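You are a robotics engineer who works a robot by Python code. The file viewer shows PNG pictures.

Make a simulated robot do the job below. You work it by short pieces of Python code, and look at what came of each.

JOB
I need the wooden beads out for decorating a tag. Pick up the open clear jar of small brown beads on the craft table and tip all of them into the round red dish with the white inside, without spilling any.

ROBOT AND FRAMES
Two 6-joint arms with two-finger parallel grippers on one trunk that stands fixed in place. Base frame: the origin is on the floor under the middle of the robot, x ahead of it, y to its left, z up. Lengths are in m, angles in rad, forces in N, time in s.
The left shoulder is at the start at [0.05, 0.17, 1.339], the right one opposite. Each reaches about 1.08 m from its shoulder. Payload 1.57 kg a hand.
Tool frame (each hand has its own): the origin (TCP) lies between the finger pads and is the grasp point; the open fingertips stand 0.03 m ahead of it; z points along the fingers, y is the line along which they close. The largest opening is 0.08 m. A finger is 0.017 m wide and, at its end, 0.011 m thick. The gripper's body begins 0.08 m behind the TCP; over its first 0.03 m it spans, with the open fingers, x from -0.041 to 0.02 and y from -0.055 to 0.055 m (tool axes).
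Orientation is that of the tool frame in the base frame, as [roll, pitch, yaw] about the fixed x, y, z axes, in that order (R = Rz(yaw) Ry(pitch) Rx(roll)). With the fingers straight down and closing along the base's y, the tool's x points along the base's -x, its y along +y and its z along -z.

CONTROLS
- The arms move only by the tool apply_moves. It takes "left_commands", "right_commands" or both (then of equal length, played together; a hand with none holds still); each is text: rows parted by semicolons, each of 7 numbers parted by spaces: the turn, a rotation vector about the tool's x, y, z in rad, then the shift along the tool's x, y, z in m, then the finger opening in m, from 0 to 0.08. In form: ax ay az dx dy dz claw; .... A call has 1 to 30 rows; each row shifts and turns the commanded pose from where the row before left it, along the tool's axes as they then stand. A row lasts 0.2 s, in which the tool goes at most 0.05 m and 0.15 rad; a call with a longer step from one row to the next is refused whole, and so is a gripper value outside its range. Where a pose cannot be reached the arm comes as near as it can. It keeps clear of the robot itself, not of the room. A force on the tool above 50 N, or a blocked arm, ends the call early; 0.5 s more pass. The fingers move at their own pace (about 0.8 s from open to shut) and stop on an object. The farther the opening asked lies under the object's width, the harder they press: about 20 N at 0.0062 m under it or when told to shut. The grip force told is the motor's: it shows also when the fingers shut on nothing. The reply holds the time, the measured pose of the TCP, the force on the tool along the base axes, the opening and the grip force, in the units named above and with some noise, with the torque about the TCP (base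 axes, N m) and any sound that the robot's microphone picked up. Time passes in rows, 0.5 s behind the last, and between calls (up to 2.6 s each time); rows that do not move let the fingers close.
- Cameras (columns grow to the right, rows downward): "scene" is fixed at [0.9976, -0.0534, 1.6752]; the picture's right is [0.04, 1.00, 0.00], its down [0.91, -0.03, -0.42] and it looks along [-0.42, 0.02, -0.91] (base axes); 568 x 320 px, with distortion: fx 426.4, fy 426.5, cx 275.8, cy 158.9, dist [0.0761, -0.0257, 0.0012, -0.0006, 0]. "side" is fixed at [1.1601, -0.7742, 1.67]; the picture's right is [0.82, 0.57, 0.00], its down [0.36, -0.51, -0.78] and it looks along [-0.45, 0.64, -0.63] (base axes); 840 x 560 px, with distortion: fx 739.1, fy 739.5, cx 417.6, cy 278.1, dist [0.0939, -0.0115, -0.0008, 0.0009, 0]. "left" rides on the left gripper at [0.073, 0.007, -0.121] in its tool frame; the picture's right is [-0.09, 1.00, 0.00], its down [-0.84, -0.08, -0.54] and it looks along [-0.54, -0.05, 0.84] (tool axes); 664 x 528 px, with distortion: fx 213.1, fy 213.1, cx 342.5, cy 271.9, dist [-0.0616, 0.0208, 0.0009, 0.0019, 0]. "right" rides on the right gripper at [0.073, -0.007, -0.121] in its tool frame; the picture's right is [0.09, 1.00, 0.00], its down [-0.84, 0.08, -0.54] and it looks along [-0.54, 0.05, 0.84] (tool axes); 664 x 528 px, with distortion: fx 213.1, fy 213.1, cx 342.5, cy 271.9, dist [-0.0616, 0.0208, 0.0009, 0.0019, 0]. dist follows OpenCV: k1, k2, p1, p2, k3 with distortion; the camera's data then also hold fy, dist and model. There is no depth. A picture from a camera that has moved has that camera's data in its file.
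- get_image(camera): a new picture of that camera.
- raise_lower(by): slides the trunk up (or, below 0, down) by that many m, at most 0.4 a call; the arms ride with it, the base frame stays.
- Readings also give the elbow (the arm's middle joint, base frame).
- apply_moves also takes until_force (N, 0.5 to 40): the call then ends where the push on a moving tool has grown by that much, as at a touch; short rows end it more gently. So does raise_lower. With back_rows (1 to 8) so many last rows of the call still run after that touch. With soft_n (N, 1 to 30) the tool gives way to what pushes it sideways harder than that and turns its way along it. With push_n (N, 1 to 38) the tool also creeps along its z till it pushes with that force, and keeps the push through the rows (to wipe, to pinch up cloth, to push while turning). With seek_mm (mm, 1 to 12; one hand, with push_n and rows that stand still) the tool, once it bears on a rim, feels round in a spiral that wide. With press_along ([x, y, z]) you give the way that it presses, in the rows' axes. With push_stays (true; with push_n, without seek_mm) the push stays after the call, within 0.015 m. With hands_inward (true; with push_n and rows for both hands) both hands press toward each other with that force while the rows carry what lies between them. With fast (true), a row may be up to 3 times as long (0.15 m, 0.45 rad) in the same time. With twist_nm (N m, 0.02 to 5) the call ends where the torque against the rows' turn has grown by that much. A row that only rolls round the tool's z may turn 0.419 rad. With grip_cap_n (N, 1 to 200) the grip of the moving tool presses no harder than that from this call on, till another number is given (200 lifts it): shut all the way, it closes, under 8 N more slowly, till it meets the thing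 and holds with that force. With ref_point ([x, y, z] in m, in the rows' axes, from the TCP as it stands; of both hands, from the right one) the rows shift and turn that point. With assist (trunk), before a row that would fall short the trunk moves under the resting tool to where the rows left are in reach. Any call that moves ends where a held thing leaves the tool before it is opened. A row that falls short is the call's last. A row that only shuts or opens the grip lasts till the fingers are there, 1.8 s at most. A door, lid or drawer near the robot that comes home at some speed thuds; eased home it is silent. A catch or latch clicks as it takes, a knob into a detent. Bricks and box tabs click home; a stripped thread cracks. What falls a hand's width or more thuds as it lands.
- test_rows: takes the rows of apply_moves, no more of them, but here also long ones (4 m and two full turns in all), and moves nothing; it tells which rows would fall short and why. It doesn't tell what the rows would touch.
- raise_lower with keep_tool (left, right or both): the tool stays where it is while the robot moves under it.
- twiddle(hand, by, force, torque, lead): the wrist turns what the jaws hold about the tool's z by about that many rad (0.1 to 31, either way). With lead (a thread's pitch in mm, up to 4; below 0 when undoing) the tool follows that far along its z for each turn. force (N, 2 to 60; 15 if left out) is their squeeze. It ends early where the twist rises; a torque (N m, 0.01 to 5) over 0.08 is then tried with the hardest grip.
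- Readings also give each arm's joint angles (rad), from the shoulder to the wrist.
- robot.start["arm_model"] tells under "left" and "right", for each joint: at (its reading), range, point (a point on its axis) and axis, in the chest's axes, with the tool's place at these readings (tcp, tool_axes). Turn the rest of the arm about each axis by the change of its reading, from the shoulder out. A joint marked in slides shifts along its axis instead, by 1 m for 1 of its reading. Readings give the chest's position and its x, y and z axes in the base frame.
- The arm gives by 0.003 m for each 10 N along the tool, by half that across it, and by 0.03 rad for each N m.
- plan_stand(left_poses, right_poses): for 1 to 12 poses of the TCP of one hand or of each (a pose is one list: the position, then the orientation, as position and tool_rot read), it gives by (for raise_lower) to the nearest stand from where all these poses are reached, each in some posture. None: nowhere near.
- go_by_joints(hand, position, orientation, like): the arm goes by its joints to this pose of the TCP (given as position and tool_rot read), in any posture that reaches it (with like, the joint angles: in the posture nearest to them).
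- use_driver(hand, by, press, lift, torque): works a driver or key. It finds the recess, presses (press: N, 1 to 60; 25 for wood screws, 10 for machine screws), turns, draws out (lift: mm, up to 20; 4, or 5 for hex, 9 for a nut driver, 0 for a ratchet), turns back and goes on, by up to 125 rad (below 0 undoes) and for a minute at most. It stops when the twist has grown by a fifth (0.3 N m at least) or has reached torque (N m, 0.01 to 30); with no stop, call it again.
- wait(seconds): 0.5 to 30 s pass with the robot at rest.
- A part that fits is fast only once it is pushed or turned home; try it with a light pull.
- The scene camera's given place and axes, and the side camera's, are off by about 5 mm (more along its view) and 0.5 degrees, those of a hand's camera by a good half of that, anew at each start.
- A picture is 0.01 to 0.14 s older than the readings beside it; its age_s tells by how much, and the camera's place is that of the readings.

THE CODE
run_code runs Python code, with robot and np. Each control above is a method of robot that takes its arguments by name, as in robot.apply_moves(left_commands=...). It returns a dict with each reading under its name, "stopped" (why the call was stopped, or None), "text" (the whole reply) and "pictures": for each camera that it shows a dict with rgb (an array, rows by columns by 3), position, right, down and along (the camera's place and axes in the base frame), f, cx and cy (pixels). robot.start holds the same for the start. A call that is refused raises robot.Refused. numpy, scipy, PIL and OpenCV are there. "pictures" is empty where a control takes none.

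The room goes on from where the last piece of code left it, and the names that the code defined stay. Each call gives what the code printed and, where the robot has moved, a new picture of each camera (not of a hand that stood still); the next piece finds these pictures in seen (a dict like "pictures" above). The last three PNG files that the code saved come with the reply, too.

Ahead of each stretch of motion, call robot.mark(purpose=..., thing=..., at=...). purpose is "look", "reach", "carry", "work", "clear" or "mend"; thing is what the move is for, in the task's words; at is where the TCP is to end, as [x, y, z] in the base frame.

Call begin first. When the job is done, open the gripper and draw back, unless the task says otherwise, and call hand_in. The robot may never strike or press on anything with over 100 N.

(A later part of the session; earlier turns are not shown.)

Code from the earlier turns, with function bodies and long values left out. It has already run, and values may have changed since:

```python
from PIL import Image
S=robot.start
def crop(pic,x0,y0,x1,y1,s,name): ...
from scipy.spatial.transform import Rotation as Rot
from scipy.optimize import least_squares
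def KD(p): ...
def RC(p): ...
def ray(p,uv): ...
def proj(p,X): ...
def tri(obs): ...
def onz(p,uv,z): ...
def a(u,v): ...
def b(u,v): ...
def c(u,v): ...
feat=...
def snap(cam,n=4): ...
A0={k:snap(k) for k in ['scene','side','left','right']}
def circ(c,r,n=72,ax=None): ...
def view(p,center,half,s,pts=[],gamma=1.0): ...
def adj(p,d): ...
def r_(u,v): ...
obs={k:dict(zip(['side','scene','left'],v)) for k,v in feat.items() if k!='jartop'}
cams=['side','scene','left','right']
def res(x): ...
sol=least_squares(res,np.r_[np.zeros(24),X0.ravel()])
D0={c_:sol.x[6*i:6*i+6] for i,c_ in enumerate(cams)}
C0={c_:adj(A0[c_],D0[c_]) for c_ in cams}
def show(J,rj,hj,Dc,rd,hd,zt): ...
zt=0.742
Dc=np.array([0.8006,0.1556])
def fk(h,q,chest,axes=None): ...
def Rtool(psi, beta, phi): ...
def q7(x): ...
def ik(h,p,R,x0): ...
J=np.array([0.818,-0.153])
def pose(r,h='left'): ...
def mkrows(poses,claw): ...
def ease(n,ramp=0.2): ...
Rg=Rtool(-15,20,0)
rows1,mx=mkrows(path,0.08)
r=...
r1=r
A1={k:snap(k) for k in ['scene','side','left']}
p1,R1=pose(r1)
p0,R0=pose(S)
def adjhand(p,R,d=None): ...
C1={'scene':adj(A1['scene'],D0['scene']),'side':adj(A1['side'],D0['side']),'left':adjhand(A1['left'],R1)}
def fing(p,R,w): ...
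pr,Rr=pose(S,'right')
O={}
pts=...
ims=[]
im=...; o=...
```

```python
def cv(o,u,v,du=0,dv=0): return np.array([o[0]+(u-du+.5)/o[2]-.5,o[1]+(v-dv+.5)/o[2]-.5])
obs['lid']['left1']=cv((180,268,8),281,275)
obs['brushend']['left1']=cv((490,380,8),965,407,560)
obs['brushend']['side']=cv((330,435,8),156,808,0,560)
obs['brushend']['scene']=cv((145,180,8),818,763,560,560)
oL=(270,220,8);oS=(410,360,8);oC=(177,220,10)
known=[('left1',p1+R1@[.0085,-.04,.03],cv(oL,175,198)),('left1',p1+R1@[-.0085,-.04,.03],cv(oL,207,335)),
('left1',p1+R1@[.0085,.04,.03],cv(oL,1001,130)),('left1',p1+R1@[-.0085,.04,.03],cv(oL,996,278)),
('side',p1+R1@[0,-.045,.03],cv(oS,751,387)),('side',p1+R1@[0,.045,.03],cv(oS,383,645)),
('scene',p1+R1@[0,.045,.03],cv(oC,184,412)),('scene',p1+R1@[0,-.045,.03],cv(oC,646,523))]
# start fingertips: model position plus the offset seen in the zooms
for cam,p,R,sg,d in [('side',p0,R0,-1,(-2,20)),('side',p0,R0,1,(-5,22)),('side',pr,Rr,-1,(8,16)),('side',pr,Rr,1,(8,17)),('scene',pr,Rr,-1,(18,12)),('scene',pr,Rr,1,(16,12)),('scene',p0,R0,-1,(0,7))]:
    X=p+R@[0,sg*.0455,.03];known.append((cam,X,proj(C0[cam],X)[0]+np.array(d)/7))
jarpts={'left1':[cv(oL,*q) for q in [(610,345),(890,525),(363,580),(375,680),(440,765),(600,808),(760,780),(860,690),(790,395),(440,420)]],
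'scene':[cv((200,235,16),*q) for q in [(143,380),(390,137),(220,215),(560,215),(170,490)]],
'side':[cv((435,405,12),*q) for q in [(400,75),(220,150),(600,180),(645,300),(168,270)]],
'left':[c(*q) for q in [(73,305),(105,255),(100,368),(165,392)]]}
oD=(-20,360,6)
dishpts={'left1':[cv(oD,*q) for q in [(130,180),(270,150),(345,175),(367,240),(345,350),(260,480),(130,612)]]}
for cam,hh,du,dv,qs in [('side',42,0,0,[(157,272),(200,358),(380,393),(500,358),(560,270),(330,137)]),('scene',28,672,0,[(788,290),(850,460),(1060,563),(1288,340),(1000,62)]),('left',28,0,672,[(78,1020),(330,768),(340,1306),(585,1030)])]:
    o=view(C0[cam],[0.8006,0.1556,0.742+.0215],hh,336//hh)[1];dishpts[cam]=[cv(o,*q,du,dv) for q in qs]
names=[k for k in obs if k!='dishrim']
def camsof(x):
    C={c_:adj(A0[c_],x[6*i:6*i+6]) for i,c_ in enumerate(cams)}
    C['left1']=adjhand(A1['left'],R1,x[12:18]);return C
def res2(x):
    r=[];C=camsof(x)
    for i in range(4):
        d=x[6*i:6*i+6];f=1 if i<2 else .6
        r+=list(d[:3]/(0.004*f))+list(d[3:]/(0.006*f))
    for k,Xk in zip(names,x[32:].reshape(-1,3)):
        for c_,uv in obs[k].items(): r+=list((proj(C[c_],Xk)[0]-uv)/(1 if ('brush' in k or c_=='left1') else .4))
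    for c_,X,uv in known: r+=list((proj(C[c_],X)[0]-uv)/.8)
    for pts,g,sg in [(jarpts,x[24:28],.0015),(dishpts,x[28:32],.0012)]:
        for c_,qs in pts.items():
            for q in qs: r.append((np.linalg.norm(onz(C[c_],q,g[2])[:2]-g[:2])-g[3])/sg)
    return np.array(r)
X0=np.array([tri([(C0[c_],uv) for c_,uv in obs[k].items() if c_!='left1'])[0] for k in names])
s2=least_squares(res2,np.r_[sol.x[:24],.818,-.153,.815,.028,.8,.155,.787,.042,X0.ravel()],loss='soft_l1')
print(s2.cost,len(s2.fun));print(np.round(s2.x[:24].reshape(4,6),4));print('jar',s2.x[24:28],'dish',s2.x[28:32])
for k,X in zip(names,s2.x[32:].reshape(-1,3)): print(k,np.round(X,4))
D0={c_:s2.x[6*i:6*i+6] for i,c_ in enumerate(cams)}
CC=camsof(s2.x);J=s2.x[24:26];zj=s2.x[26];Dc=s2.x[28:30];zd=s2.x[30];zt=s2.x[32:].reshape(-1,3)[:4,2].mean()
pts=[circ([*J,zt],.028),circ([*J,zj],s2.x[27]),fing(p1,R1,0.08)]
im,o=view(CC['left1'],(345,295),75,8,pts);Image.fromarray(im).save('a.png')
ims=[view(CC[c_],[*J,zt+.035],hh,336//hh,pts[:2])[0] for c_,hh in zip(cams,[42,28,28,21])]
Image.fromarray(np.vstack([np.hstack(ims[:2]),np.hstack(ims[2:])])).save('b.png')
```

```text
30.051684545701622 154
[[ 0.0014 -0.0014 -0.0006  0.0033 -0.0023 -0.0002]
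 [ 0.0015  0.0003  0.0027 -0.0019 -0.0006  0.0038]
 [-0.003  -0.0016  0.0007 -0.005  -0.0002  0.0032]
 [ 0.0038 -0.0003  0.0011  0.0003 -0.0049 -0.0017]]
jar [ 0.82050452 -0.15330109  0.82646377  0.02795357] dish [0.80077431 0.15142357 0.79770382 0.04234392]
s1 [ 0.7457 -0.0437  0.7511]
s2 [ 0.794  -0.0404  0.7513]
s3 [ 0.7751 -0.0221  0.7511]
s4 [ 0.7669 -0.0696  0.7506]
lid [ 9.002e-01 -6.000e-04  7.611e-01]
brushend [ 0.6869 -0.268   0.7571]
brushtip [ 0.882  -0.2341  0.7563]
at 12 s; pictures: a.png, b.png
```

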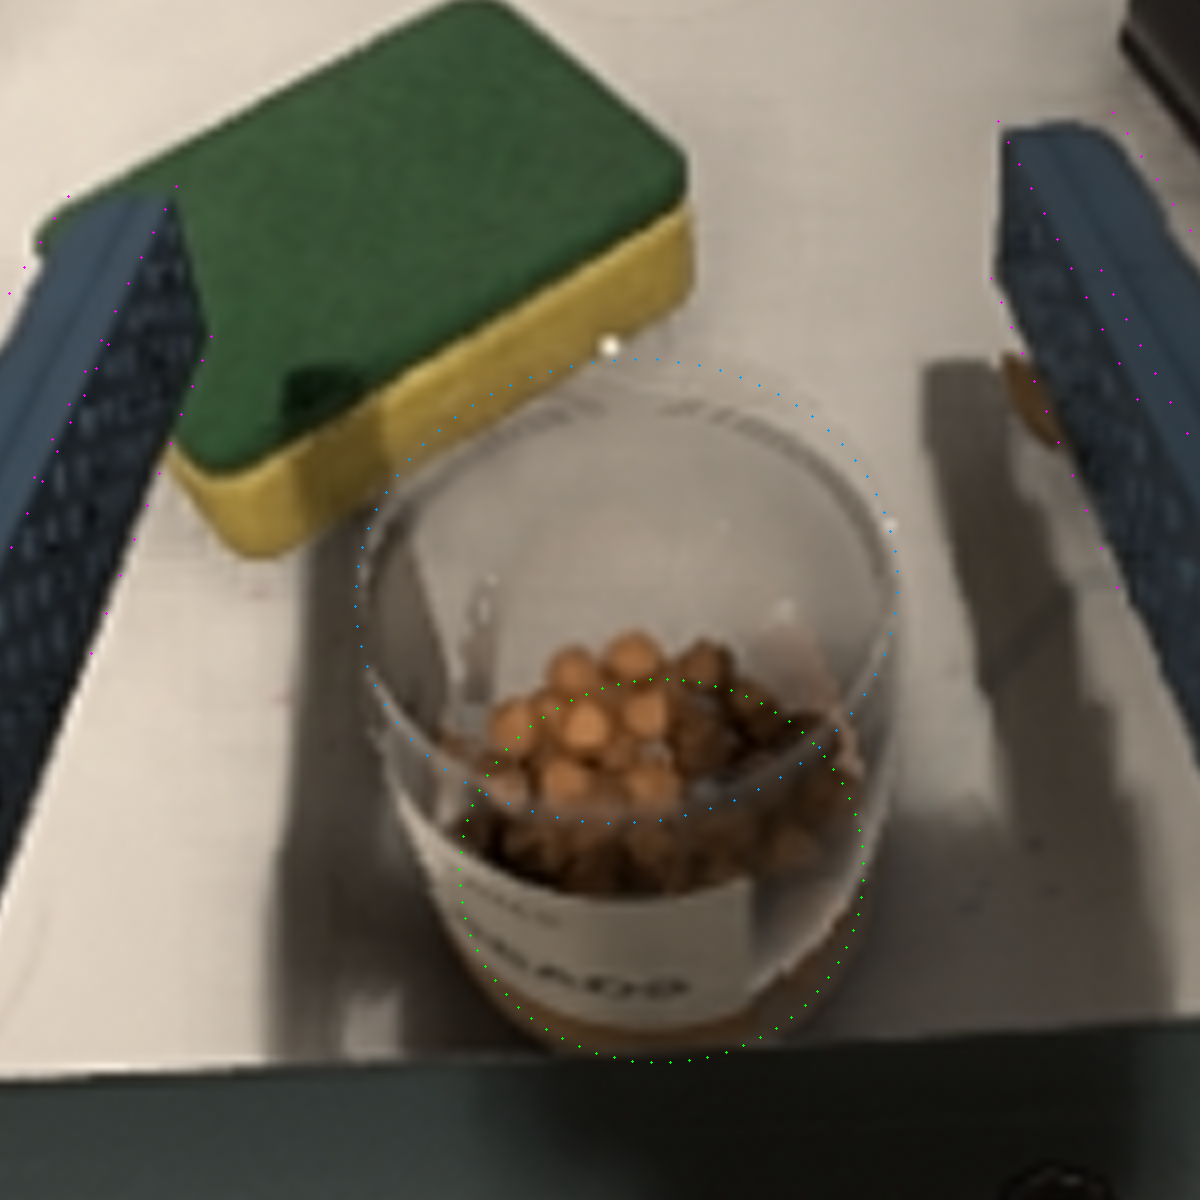

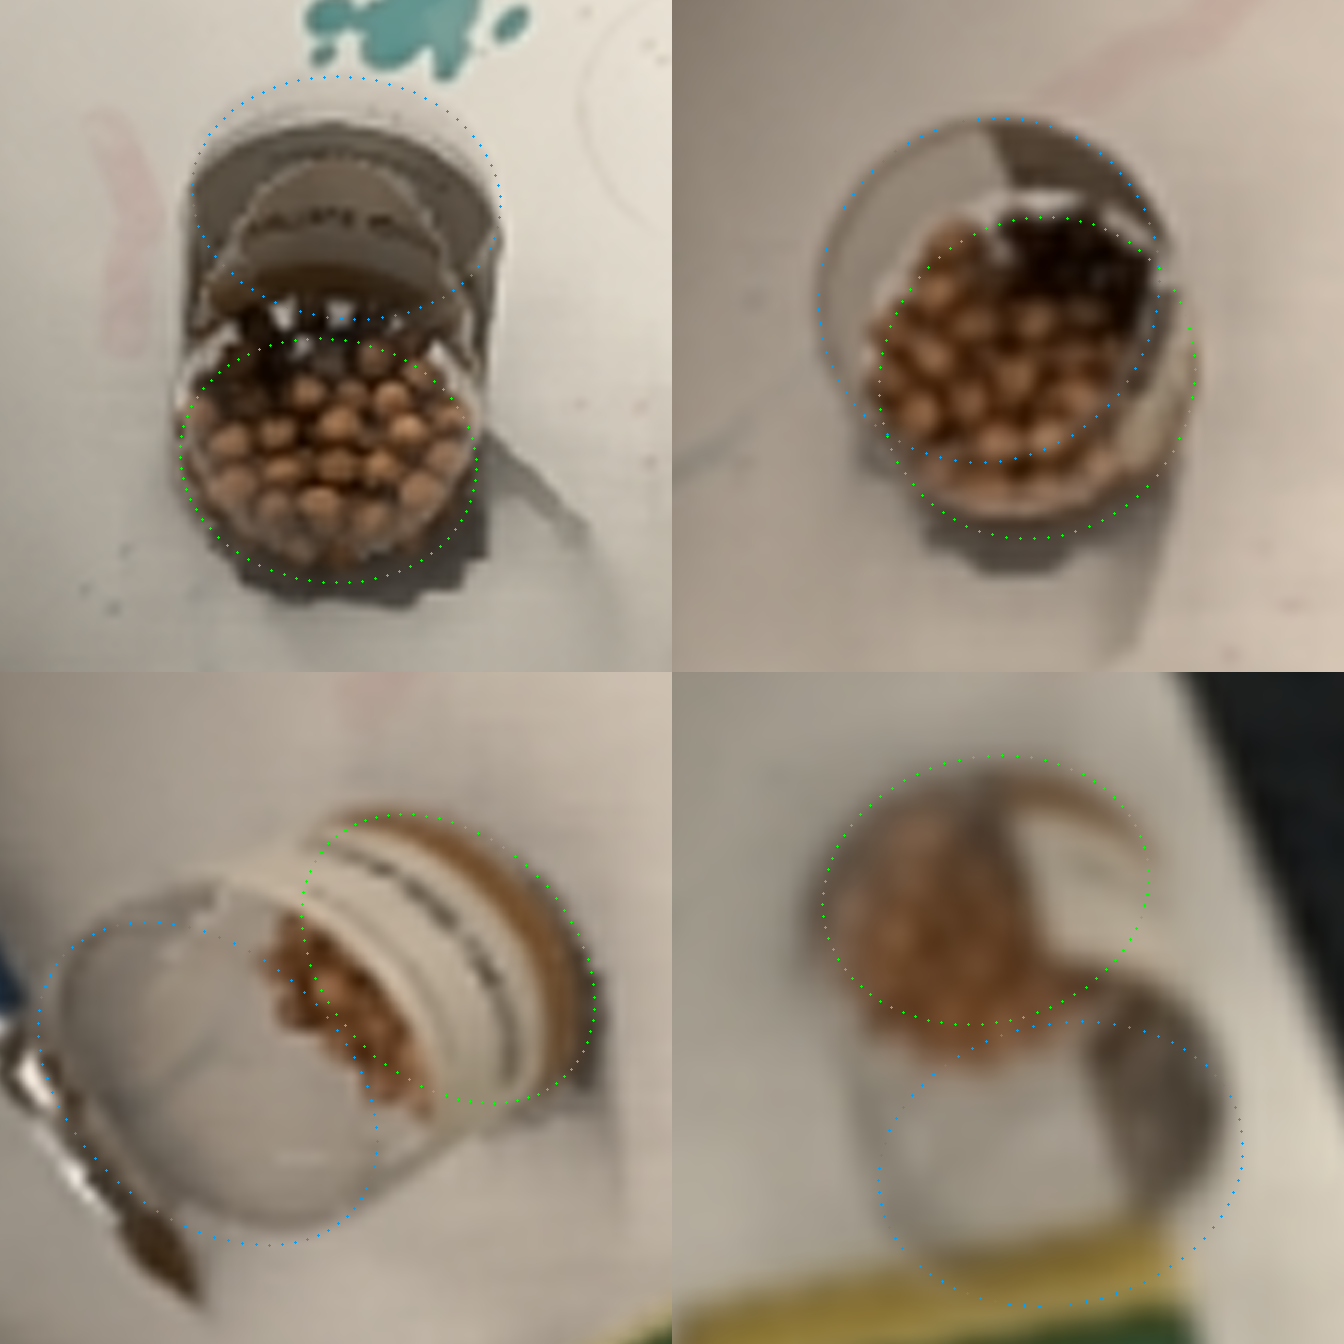

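```python
J=np.array([0.8185,-0.1538])
robot.mark(purpose="reach",thing="open clear jar of small brown beads",at=[0.8185,-0.1538,0.784])
r=robot.raise_lower(by=-0.079);print(r['stopped'],r['left_position'],r['left_ft_force'],r['right_ft_force'])
p,R=pose(r);d=np.r_[J-p[:2],0]
if r['stopped'] is None:
    rows,_=mkrows([(p,R),(p+d,R),(p+d,R)],[0.072,0.0])
    r=robot.apply_moves(left_commands=rows,grip_cap_n=16);print(r['text'])
rg=r
```

```text
None [0.8149, -0.152, 0.7841] [0.2, 0.0, 0.1] [0.2, -0.3, -0.4]
clock: 14.4
left_position: [0.8175, -0.154, 0.7839]
left_tool_rot: [-3.137, -1.222, -0.263]
left_ft_force: [0.6, 0.3, 2.6]
left_ft_torque: [-0.01, -0.03, 0.02]
left_gripper_width: 0.0582
left_gripper_force: 14.9
left_joint angles: [-0.443, 0.0, 0.106, 0.122, -0.466, -0.391, -2.644]
left_elbow: [0.5253, -0.057, 0.8598]
right_position: [0.5706, -0.284, 0.6387]
right_tool_rot: [-3.141, 0.0, -3.141]
right_ft_force: [-0.2, 0.3, -0.6]
right_ft_torque: [-0.01, 0.0, 0.0]
right_gripper_width: 0.08
right_gripper_force: 0.1
right_joint angles: [0.215, 0.0, 0.066, 0.066, 0.0, -1.569, -0.213]
right_elbow: [0.4721, -0.2622, 0.8599]
left joints allow a turn about the tool's z of: [0.349, -5.585]
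trunk travel left (down, up): [-0.365, 0.605]
chest position: [-0.0001, -0.0007, 0.8592]
chest axes: [[1.0, 0.0, -0.001], [0.0, 1.0, 0.0005], [0.001, -0.0005, 1.0]]
at 14 s; pictures: scene, right, left, side
```

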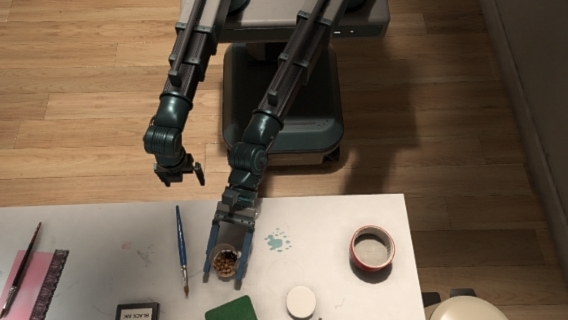

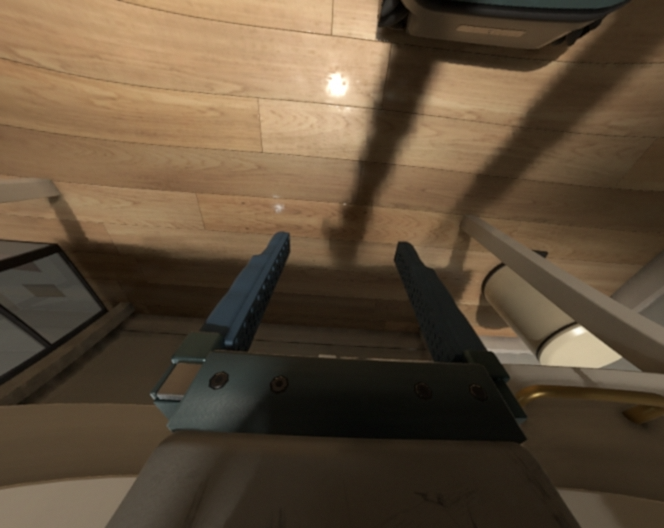

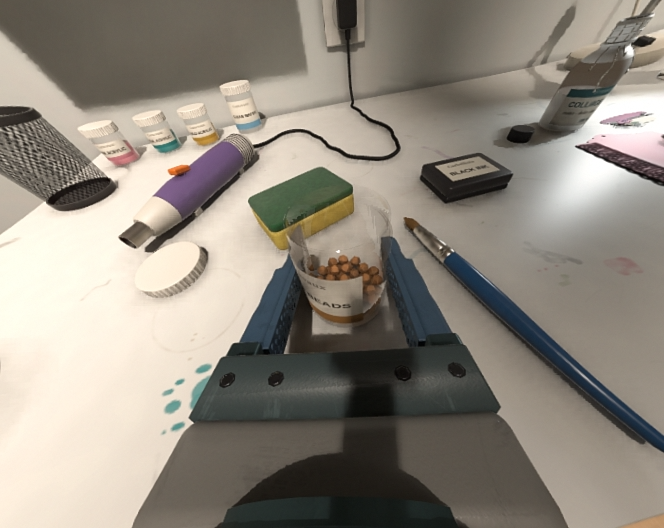

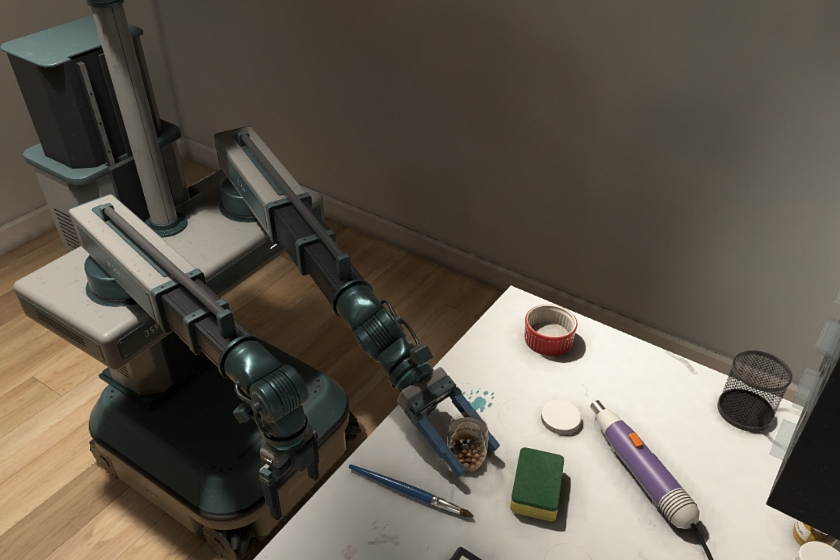

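```python
pg,Rg2=pose(rg)
def cams_now(r,n=4):
    A={k:snap(k,n) for k in ['scene','side','left']};p,R=pose(r)
    return {'scene':adj(A['scene'],D0['scene']),'side':adj(A['side'],D0['side']),'left':adjhand(A['left'],R)}
C2=cams_now(rg)
im,o=view(C2['left'],(340,255),80,7,[]);Image.fromarray(im).save('a.png');print(o)
im,o=view(C2['left'],(340,255),80,7,[circ([*J,zt],.0295),circ([*J,zj],.028),fing(pg,Rg2,.058)]);Image.fromarray(im).save('b.png')
im,o=view(C2['side'],(468,445),42,12,[]);Image.fromarray(im).save('c.png')
```

```text
(260, 175, 7)
at 14 s; pictures: a.png, b.png, c.png
```

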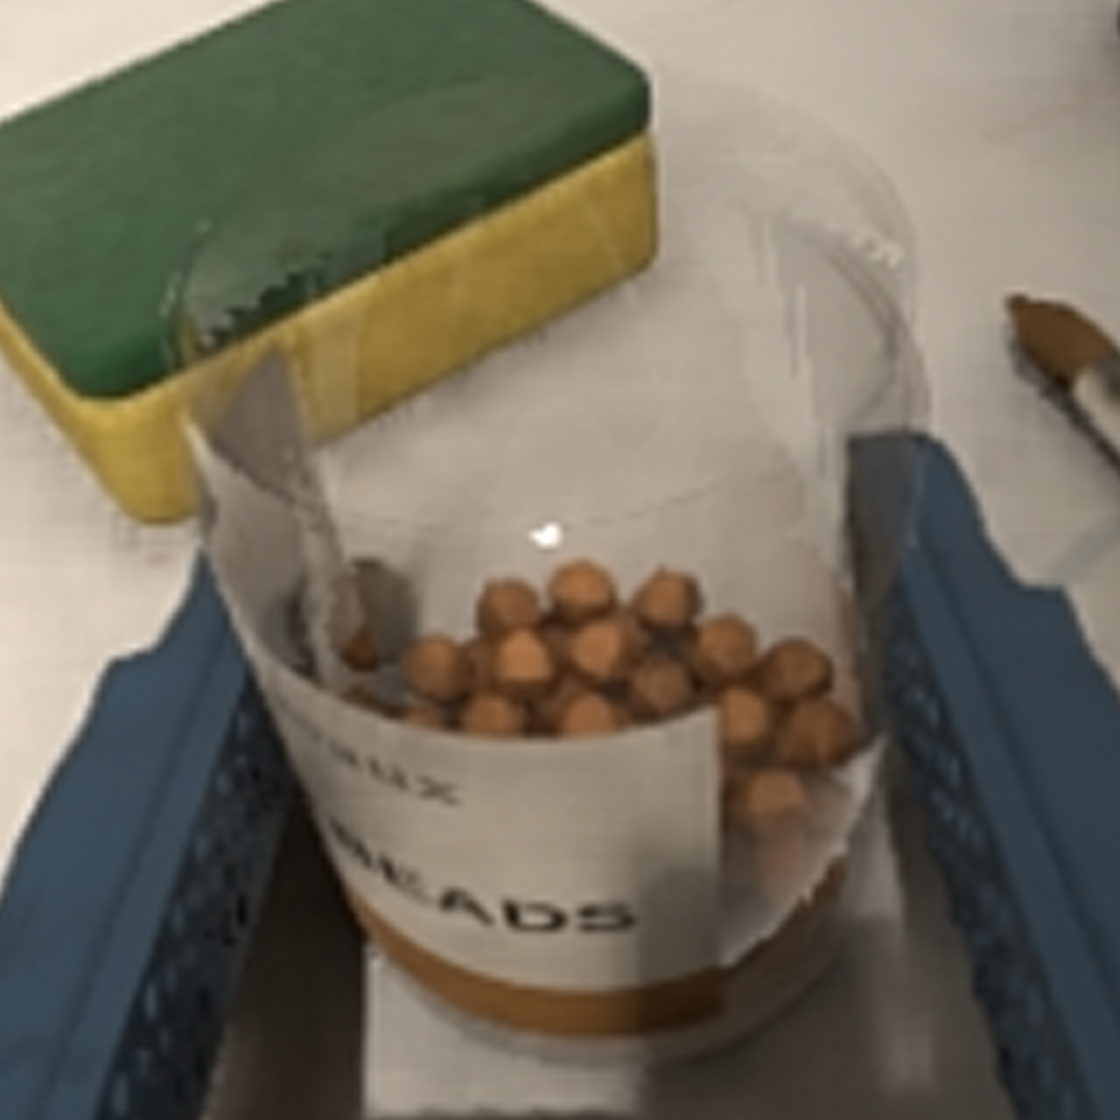

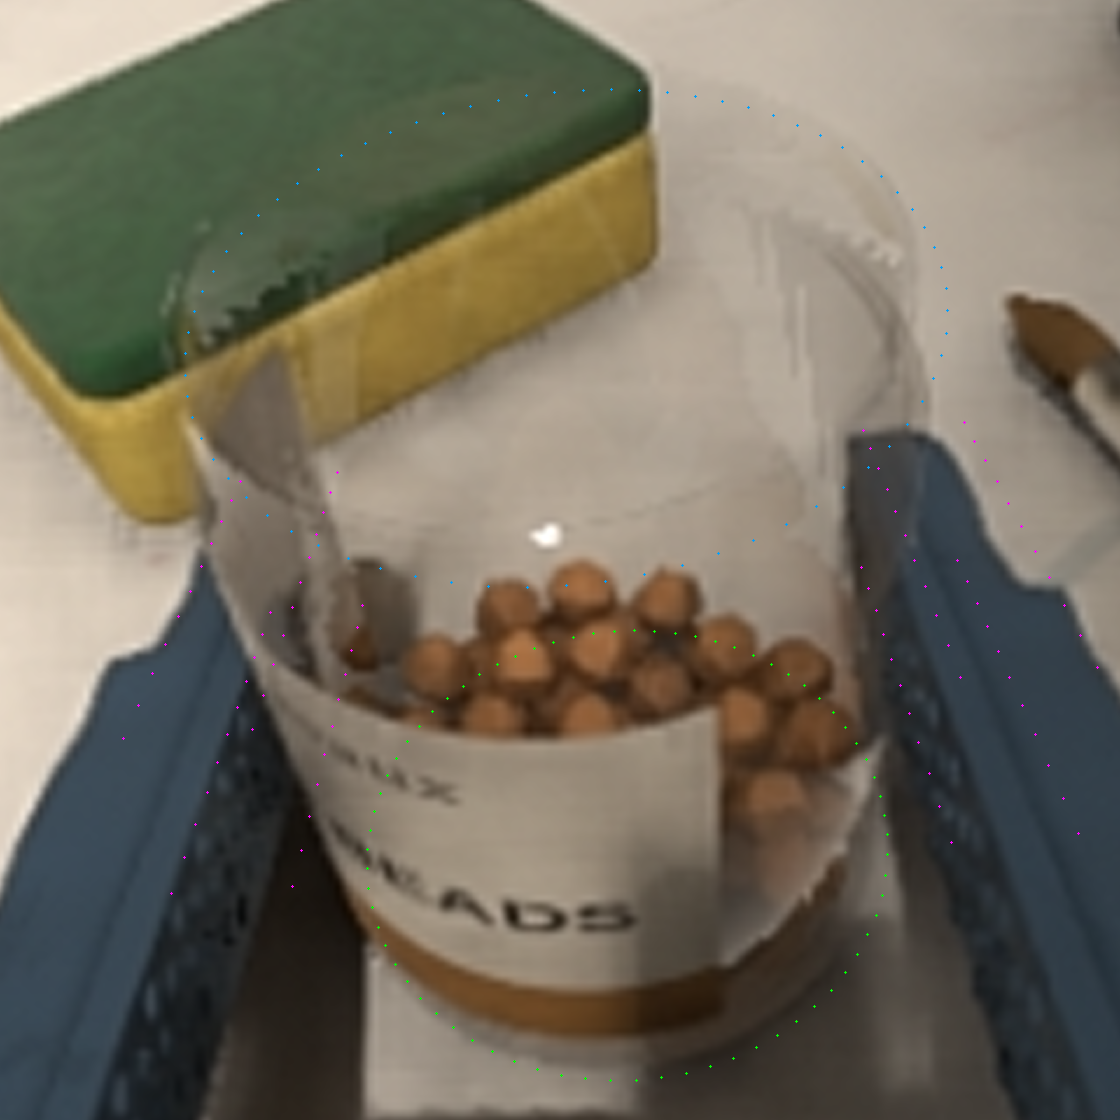

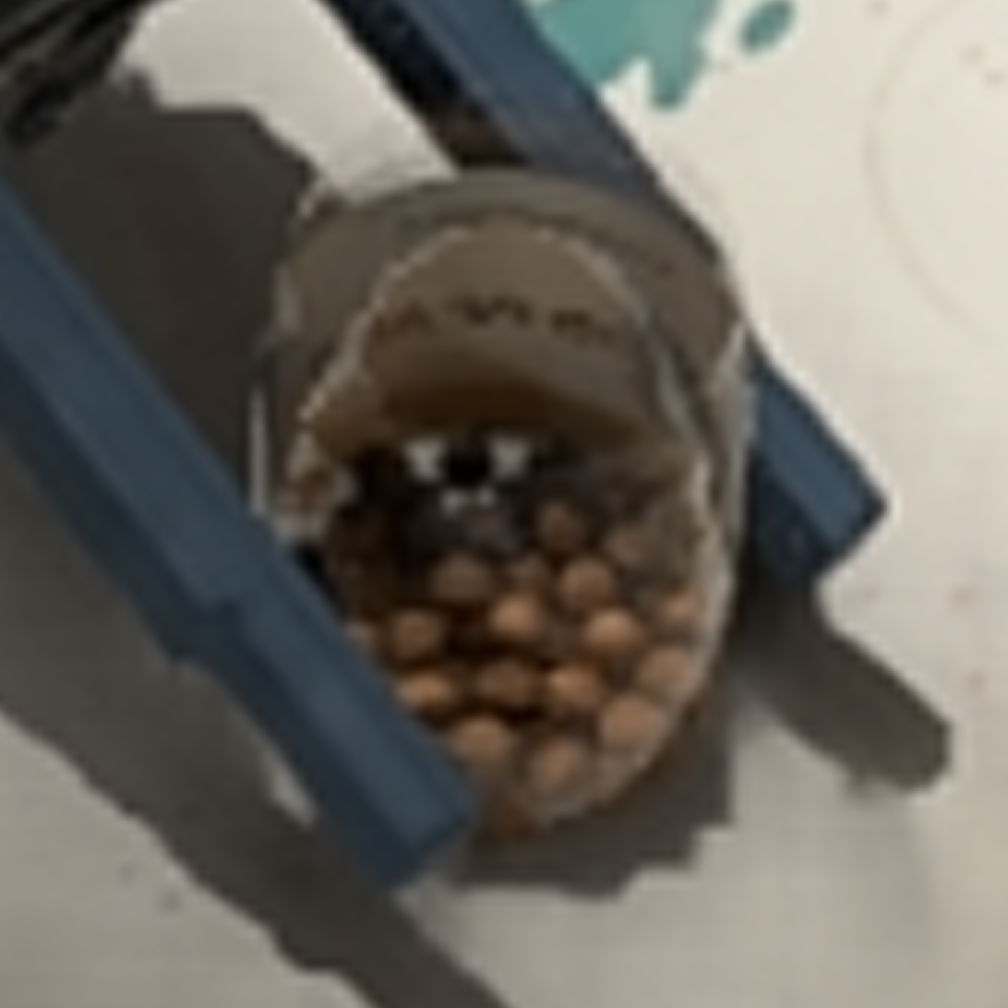

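```python
o2=(260,175,7)
rim=[cv(o2,*q) for q in [(168,310),(205,225),(330,125),(480,78),(700,78),(850,150),(915,260),(830,420),(680,500),(520,527),(350,510),(230,450)]]
def f(g):
    r=[(np.linalg.norm(onz(C2['left'],q,g[2])[:2]-g[:2])-g[3])/.001 for q in rim]
    r+=[(np.linalg.norm(onz(CC['left1'],q,g[2])[:2]-g[:2])-g[3])/.0015 for q in jarpts['left1']]
    return r+[(g[0]-.818)/.002]
g=least_squares(f,[*J,.829,.027]).x;print(g,g[:3]-pg)
u_t=Rg2.T@[0,0,1.];top_t=Rg2.T@(g[:3]-pg);top_t[1]=0;H=g[2]-zt;rr=g[3];print(u_t,top_t,H)
def box(x,y,z,st=0.003):
    G=np.meshgrid(*[np.linspace(a_,b_,max(2,int((b_-a_)/st)+1)) for a_,b_ in (x,y,z)]);return np.array([k.ravel() for k in G]).T
def parts():
    jar=np.vstack([circ(top_t-u_t*h,rr+.0005 if h<.008 else .0297,60,u_t) for h in np.arange(0,H,.002)])
    fin=np.vstack([box((-.0085,.0085),(.029,.040),(0,.031),.002),box((-.0085,.0085),(.029,.0435),(-.065,0),.002),box((-.012,.015),(.029,.047),(-.08,-.065))])
    return dict(jar=jar,fin=np.vstack([fin,fin*[1,-1,1]]),body=box((-.041,.02),(-.055,.055),(-.14,-.08),.005),cam=box((.04,.095),(-.025,.04),(-.15,-.10),.005))
PT=parts()
def dist_dish(X):
    rad=np.linalg.norm(X[:,:2]-Dc,axis=1);dr=np.maximum(0,np.maximum(rad-.0455,.040-rad));return np.hypot(dr,np.maximum(0,X[:,2]-.798)).min()
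def lipoff(R):
    u=R@u_t;dn=np.array([0,0,-1.])+u*u[2];dn/=np.linalg.norm(dn)+1e-9
    return R@top_t+rr*dn,u
for beta in (20,14):
  for phi in (50,60,70,80,90,100,110,120,130,140,150,160):
    R=Rtool(-5,beta,phi);lo,u=lipoff(R);uh=u[:2]/np.linalg.norm(u[:2])
    xy=Dc-0.016*uh-lo[:2]
    for z in np.arange(.88,.80,-.001):
        dd={k:dist_dish(np.r_[xy,z]+X@R.T) for k,X in PT.items()}
        if min(dd.values())<.006: break
    print(beta,phi,'tilt %.0f'%np.degrees(np.arccos(u[2])),'dir %.0f'%np.degrees(np.arctan2(uh[1],uh[0])),np.round(xy,3),'z %.3f'%z,'lip over rim %.3f'%(z+lo[2]-.798),{k:round(v,3) for k,v in dd.items()})
```

```text
[ 0.81995065 -0.1527654   0.82901264  0.02697033] [0.00245065 0.0012346  0.04511264]
[ 0.93978477 -0.00156961 -0.34176326] [ 0.04309522  0.         -0.01348721] 0.0779869783551509
20 50 tilt 47 dir 94 [0.804 0.084] z 0.842 lip over rim 0.055 {'jar': np.float64(0.017), 'fin': np.float64(0.005), 'body': np.float64(0.052), 'cam': np.float64(0.093)}
20 60 tilt 56 dir 96 [0.806 0.083] z 0.841 lip over rim 0.045 {'jar': np.float64(0.019), 'fin': np.float64(0.006), 'body': np.float64(0.049), 'cam': np.float64(0.086)}
20 70 tilt 65 dir 98 [0.809 0.083] z 0.841 lip over rim 0.037 {'jar': np.float64(0.019), 'fin': np.float64(0.006), 'body': np.float64(0.046), 'cam': np.float64(0.079)}
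20 80 tilt 74 dir 101 [0.812 0.085] z 0.841 lip over rim 0.029 {'jar': np.float64(0.017), 'fin': np.float64(0.005), 'body': np.float64(0.045), 'cam': np.float64(0.073)}
20 90 tilt 83 dir 104 [0.814 0.089] z 0.832 lip over rim 0.012 {'jar': np.float64(0.006), 'fin': np.float64(0.007), 'body': np.float64(0.041), 'cam': np.float64(0.059)}
20 100 tilt 92 dir 107 [0.817 0.094] z 0.835 lip over rim 0.008 {'jar': np.float64(0.006), 'fin': np.float64(0.009), 'body': np.float64(0.042), 'cam': np.float64(0.055)}
20 110 tilt 101 dir 111 [0.819 0.099] z 0.837 lip over rim 0.003 {'jar': np.float64(0.005), 'fin': np.float64(0.011), 'body': np.float64(0.043), 'cam': np.float64(0.051)}
20 120 tilt 109 dir 116 [0.821 0.106] z 0.840 lip over rim 0.001 {'jar': np.float64(0.006), 'fin': np.float64(0.013), 'body': np.float64(0.045), 'cam': np.float64(0.05)}
20 130 tilt 117 dir 121 [0.822 0.113] z 0.841 lip over rim -0.002 {'jar': np.float64(0.006), 'fin': np.float64(0.014), 'body': np.float64(0.046), 'cam': np.float64(0.049)}
20 140 tilt 124 dir 128 [0.823 0.121] z 0.840 lip over rim -0.007 {'jar': np.float64(0.005), 'fin': np.float64(0.015), 'body': np.float64(0.046), 'cam': np.float64(0.049)}
20 150 tilt 130 dir 137 [0.823 0.129] z 0.839 lip over rim -0.010 {'jar': np.float64(0.005), 'fin': np.float64(0.016), 'body': np.float64(0.046), 'cam': np.float64(0.048)}
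20 160 tilt 136 dir 148 [0.823 0.136] z 0.838 lip over rim -0.012 {'jar': np.float64(0.006), 'fin': np.float64(0.018), 'body': np.float64(0.047), 'cam': np.float64(0.049)}
14 50 tilt 48 dir 99 [0.81  0.084] z 0.841 lip over rim 0.053 {'jar': np.float64(0.017), 'fin': np.float64(0.005), 'body': np.float64(0.04), 'cam': np.float64(0.082)}
14 60 tilt 58 dir 100 [0.811 0.084] z 0.841 lip over rim 0.044 {'jar': np.float64(0.019), 'fin': np.float64(0.006), 'body': np.float64(0.039), 'cam': np.float64(0.076)}
14 70 tilt 67 dir 101 [0.812 0.084] z 0.841 lip over rim 0.036 {'jar': np.float64(0.019), 'fin': np.float64(0.005), 'body': np.float64(0.037), 'cam': np.float64(0.07)}
14 80 tilt 76 dir 103 [0.813 0.086] z 0.843 lip over rim 0.029 {'jar': np.float64(0.019), 'fin': np.float64(0.006), 'body': np.float64(0.037), 'cam': np.float64(0.066)}
14 90 tilt 85 dir 104 [0.815 0.09 ] z 0.832 lip over rim 0.010 {'jar': np.float64(0.005), 'fin': np.float64(0.006), 'body': np.float64(0.036), 'cam': np.float64(0.051)}
14 100 tilt 94 dir 107 [0.816 0.095] z 0.835 lip over rim 0.006 {'jar': np.float64(0.005), 'fin': np.float64(0.008), 'body': np.float64(0.037), 'cam': np.float64(0.048)}
14 110 tilt 103 dir 110 [0.817 0.1  ] z 0.838 lip over rim 0.003 {'jar': np.float64(0.006), 'fin': np.float64(0.01), 'body': np.float64(0.039), 'cam': np.float64(0.046)}
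14 120 tilt 112 dir 114 [0.818 0.107] z 0.840 lip over rim -0.001 {'jar': np.float64(0.006), 'fin': np.float64(0.011), 'body': np.float64(0.04), 'cam': np.float64(0.046)}
14 130 tilt 120 dir 119 [0.819 0.115] z 0.840 lip over rim -0.005 {'jar': np.float64(0.005), 'fin': np.float64(0.012), 'body': np.float64(0.04), 'cam': np.float64(0.046)}
14 140 tilt 128 dir 125 [0.819 0.123] z 0.840 lip over rim -0.008 {'jar': np.float64(0.006), 'fin': np.float64(0.014), 'body': np.float64(0.041), 'cam': np.float64(0.046)}
14 150 tilt 135 dir 133 [0.819 0.13 ] z 0.838 lip over rim -0.012 {'jar': np.float64(0.006), 'fin': np.float64(0.014), 'body': np.float64(0.04), 'cam': np.float64(0.046)}
14 160 tilt 141 dir 145 [0.818 0.138] z 0.835 lip over rim -0.016 {'jar': np.float64(0.006), 'fin': np.float64(0.015), 'body': np.float64(0.04), 'cam': np.float64(0.047)}
at 14 s; pictures: none, as the robot has not moved
```

```python
ZP=0.8415
def pourpose(phi,z=ZP,back=0.016,psi=-5,beta=20):
    R=Rtool(psi,beta,phi);lo,u=lipoff(R);uh=u[:2]/np.linalg.norm(u[:2])
    return np.r_[Dc-back*uh-lo[:2],z],R
def clear(path): return min(dist_dish(p+X@R.T) for p,R in path for X in PT.values())
pe,Re=pourpose(50)
robot.mark(purpose="carry",thing="open clear jar of small brown beads",at=[round(float(v),4) for v in pe])
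r=robot.raise_lower(by=ZP-0.784);print(r['stopped'],r['left_position'],r['left_ft_force'],r['left_gripper_width'],r['left_gripper_force'])
p,R=pose(r);p=np.r_[(p[:2]+pg[:2])/2,ZP]
path=[(p+(pe-p)*s,Rtool(-15+10*s,20,50*s**2)) for s in ease(18,0.35)]
rows,mx=mkrows(path,0.0);print(mx,clear(path))
t=robot.test_rows(left_commands=rows)['text'];print(t)
if r['stopped'] is None and 'every row' in t and r['left_gripper_width']>0.055:
    r=robot.apply_moves(left_commands=rows);print(r['text'])
    p,R=pose(r);print(p-pe,Rot.from_matrix(Re.T@R).as_rotvec())
def overlay(r):
    C=cams_now(r);p,R=pose(r);u=R@u_t
    pts=[circ([*Dc,zd],.0423),circ(p+R@top_t,rr,60,u),fing(p,R,.058),circ(p+R@top_t-u*H,.029,40,u)]
    Image.fromarray(view(C['left'],(300,230),150,4,pts)[0]).save('a.png')
    Image.fromarray(view(C['side'],[.805,.12,.81],60,9,pts)[0]).save('b.png')
    Image.fromarray(view(C['scene'],[.805,.12,.81],48,11,pts)[0]).save('c.png')
    return C
C3=overlay(r)
```

```text
None [0.8188, -0.1532, 0.8399] [0.4, 0.4, -0.7] 0.0578 15.4
[np.float64(0.11226415340496199), np.float64(0.02031383600443308)] 0.0050990756818404285
every row is in reach
clock: 20.2
left_position: [0.8039, 0.0825, 0.8412]
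left_tool_rot: [2.012, -0.646, 1.207]
left_ft_force: [0.0, 0.7, -0.6]
left_ft_torque: [0.0, 0.01, -0.01]
left_gripper_width: 0.0578
left_gripper_force: 14.9
left_joint angles: [-0.126, 0.0, 0.068, 0.084, -0.103, -0.349, -2.157]
left_elbow: [0.4969, 0.1137, 0.9176]
right_position: [0.5736, -0.2841, 0.6952]
right_tool_rot: [-3.141, 0.0, -3.141]
right_ft_force: [0.5, -0.2, -1.4]
right_ft_torque: [0.01, 0.03, 0.02]
right_gripper_width: 0.08
right_gripper_force: 0.2
right_joint angles: [0.215, 0.0, 0.066, 0.066, 0.0, -1.569, -0.213]
right_elbow: [0.4751, -0.2614, 0.9165]
left joints allow a turn about the tool's z of: [0.873, -5.061]
trunk travel left (down, up): [-0.422, 0.548]
chest position: [0.0008, -0.0009, 0.9165]
chest axes: [[1.0, 0.0, -0.0013], [0.0, 1.0, 0.0003], [0.0013, -0.0003, 1.0]]
[ 0.0003779  -0.00141205 -0.0003    ] [-0.00057263  0.00103828 -0.0033014 ]
at 20 s; pictures: scene, right, left, side, a.png, b.png, c.png
```

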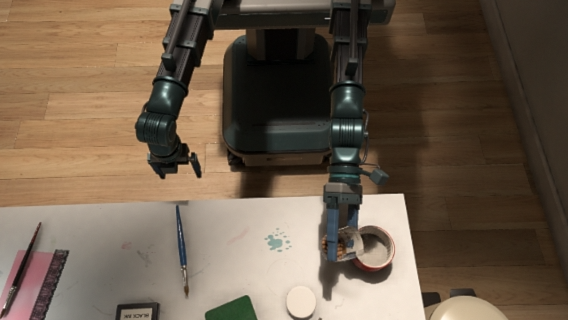

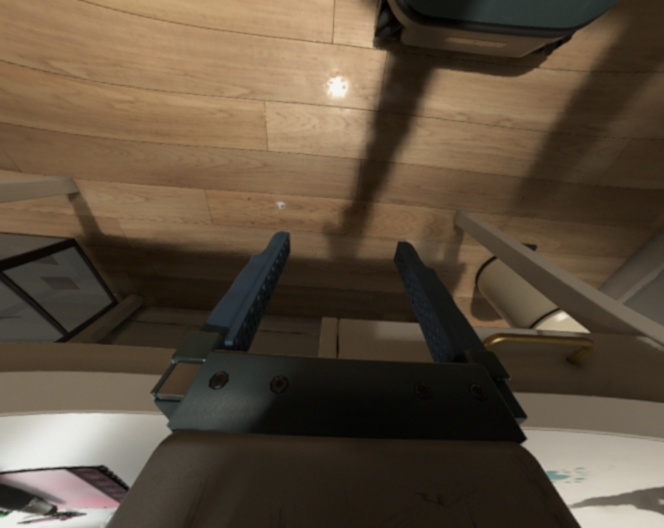

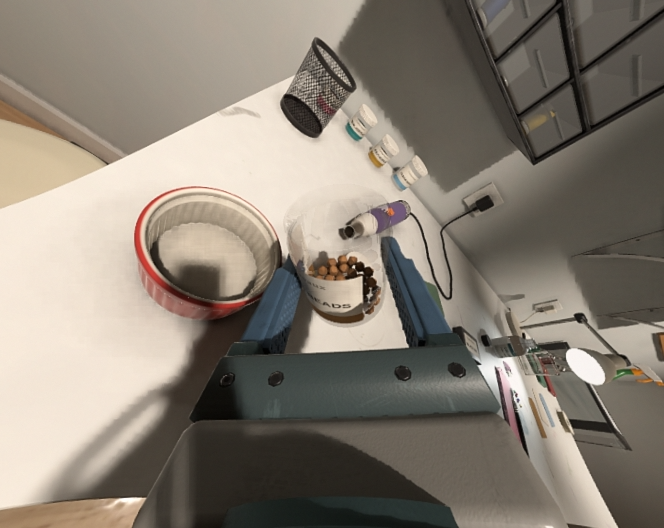

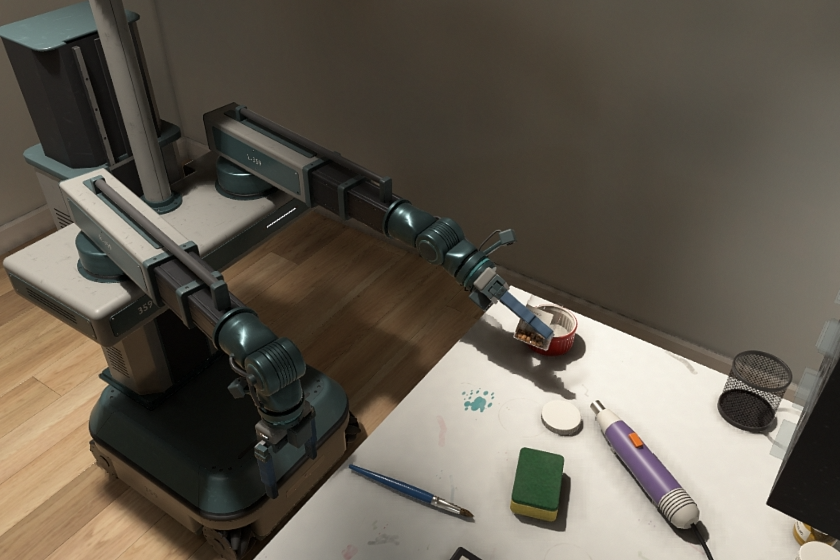

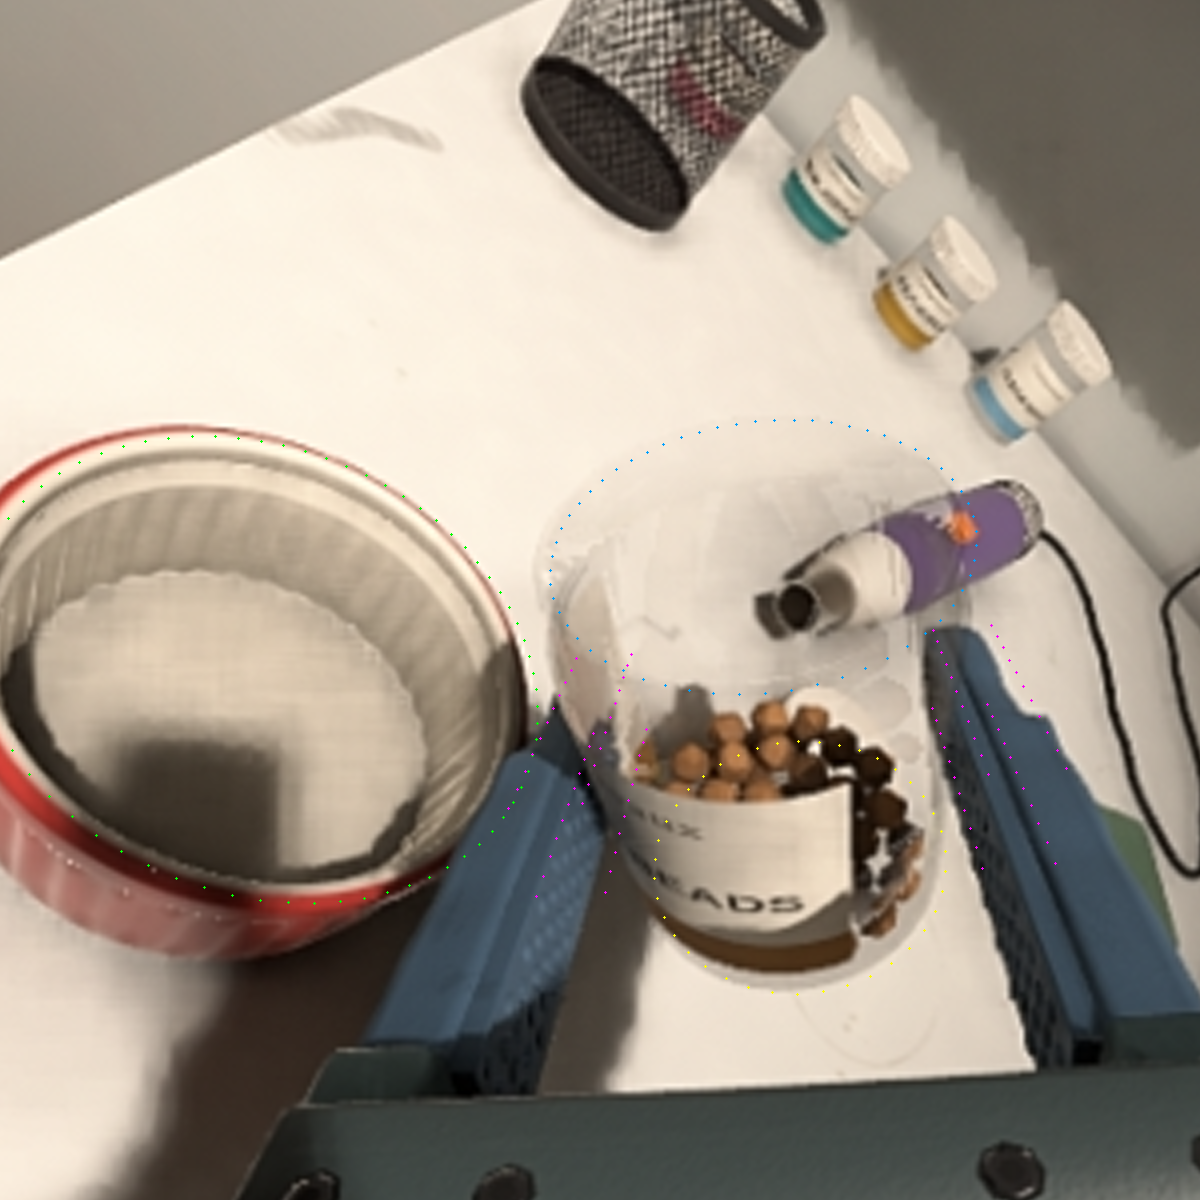

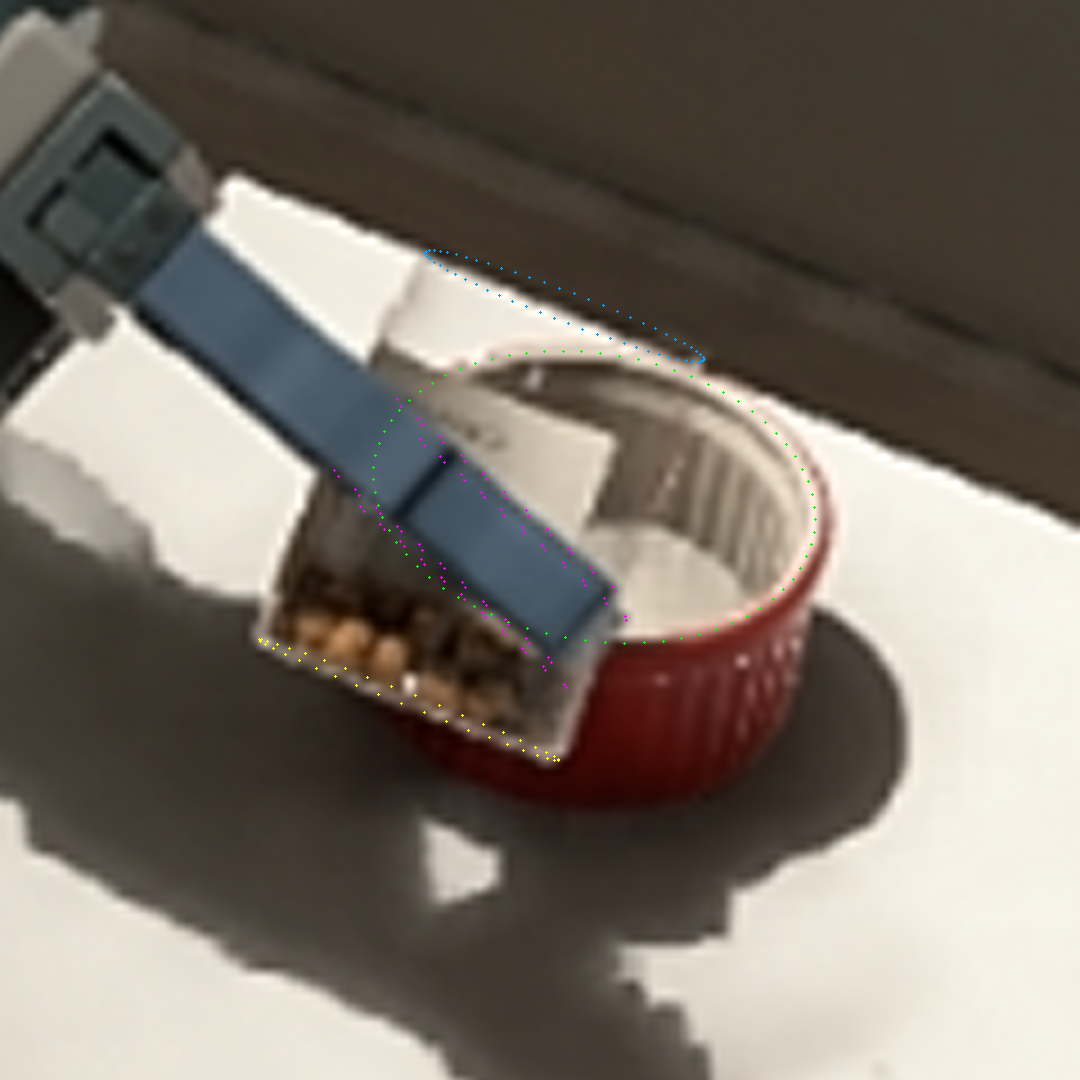

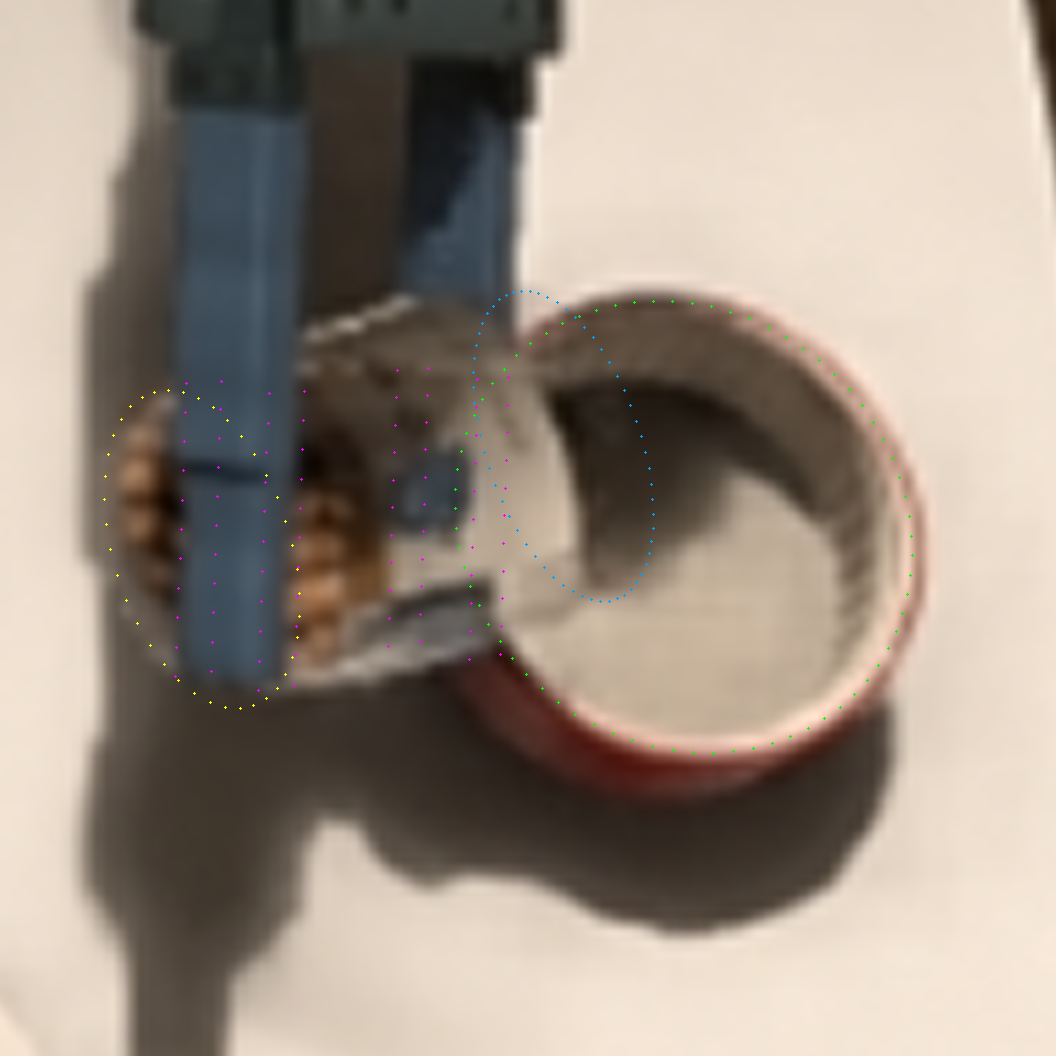

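```python
robot.mark(purpose="work",thing="tip the beads from the jar into the round red dish",at=[round(float(v),4) for v in pourpose(135)[0]])
phis=np.r_[50,50+np.cumsum(np.r_[1.5,3,3,3,3,2.5,2.5,2,2,2,np.full(20,1.3)])]
path=[pourpose(f_) for f_ in phis];path[0]=(path[0][0]+[0,-0.001,0],path[0][1])
rows,mx=mkrows(path,0.0);print(phis[-1],mx,clear(path))
t=robot.test_rows(left_commands=rows)['text'];print(t)
if 'every row' in t:
    r=robot.apply_moves(left_commands=rows);print(r['text'])
    p,R=pose(r);print(p-path[-1][0],Rot.from_matrix(path[-1][1].T@R).as_rotvec())
def overlay(r,draw=True):
    C=cams_now(r,2);p,R=pose(r);u=R@u_t
    pts=[circ([*Dc,zd],.0423),circ(p+R@top_t,rr,60,u)] if draw else []
    Image.fromarray(view(C['left'],(290,240),125,4,pts)[0]).save('a.png')
    Image.fromarray(view(C['side'],[.805,.12,.81],60,8,pts)[0]).save('b.png')
    Image.fromarray(view(C['scene'],[.805,.12,.81],48,10,pts)[0]).save('c.png')
    return C
C4=overlay(r)
```

```text
100.49999999999997 [np.float64(0.052359877559830015), np.float64(0.0008664330844947501)] 0.005430660158455776
every row is in reach
clock: 26.7
left_position: [0.8182, 0.0942, 0.8411]
left_tool_rot: [1.924, 0.173, 1.547]
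left_ft_force: [0.0, -0.2, -0.5]
left_ft_torque: [-0.02, 0.03, -0.03]
left_gripper_width: 0.0578
left_gripper_force: 14.8
left_joint angles: [-0.103, 0.0, 0.075, 0.089, -0.037, -0.347, -1.346]
left_elbow: [0.5083, 0.1251, 0.9179]
right_position: [0.5736, -0.284, 0.6952]
right_tool_rot: [-3.141, 0.0, -3.141]
right_ft_force: [-0.3, -0.7, 0.0]
right_ft_torque: [0.03, -0.01, 0.01]
right_gripper_width: 0.08
right_gripper_force: 0.1
right_joint angles: [0.215, 0.0, 0.066, 0.066, 0.0, -1.569, -0.213]
right_elbow: [0.4751, -0.2614, 0.9165]
left joints allow a turn about the tool's z of: [1.571, -4.363]
trunk travel left (down, up): [-0.422, 0.548]
chest position: [0.0008, -0.0008, 0.9165]
chest axes: [[1.0, 0.0, -0.0013], [0.0, 1.0, 0.0003], [0.0013, -0.0003, 1.0]]
[ 0.00140604  0.00042649 -0.0004    ] [-0.00135302 -0.00016148 -0.00090664]
at 27 s; pictures: scene, left, side, a.png, b.png, c.png
```

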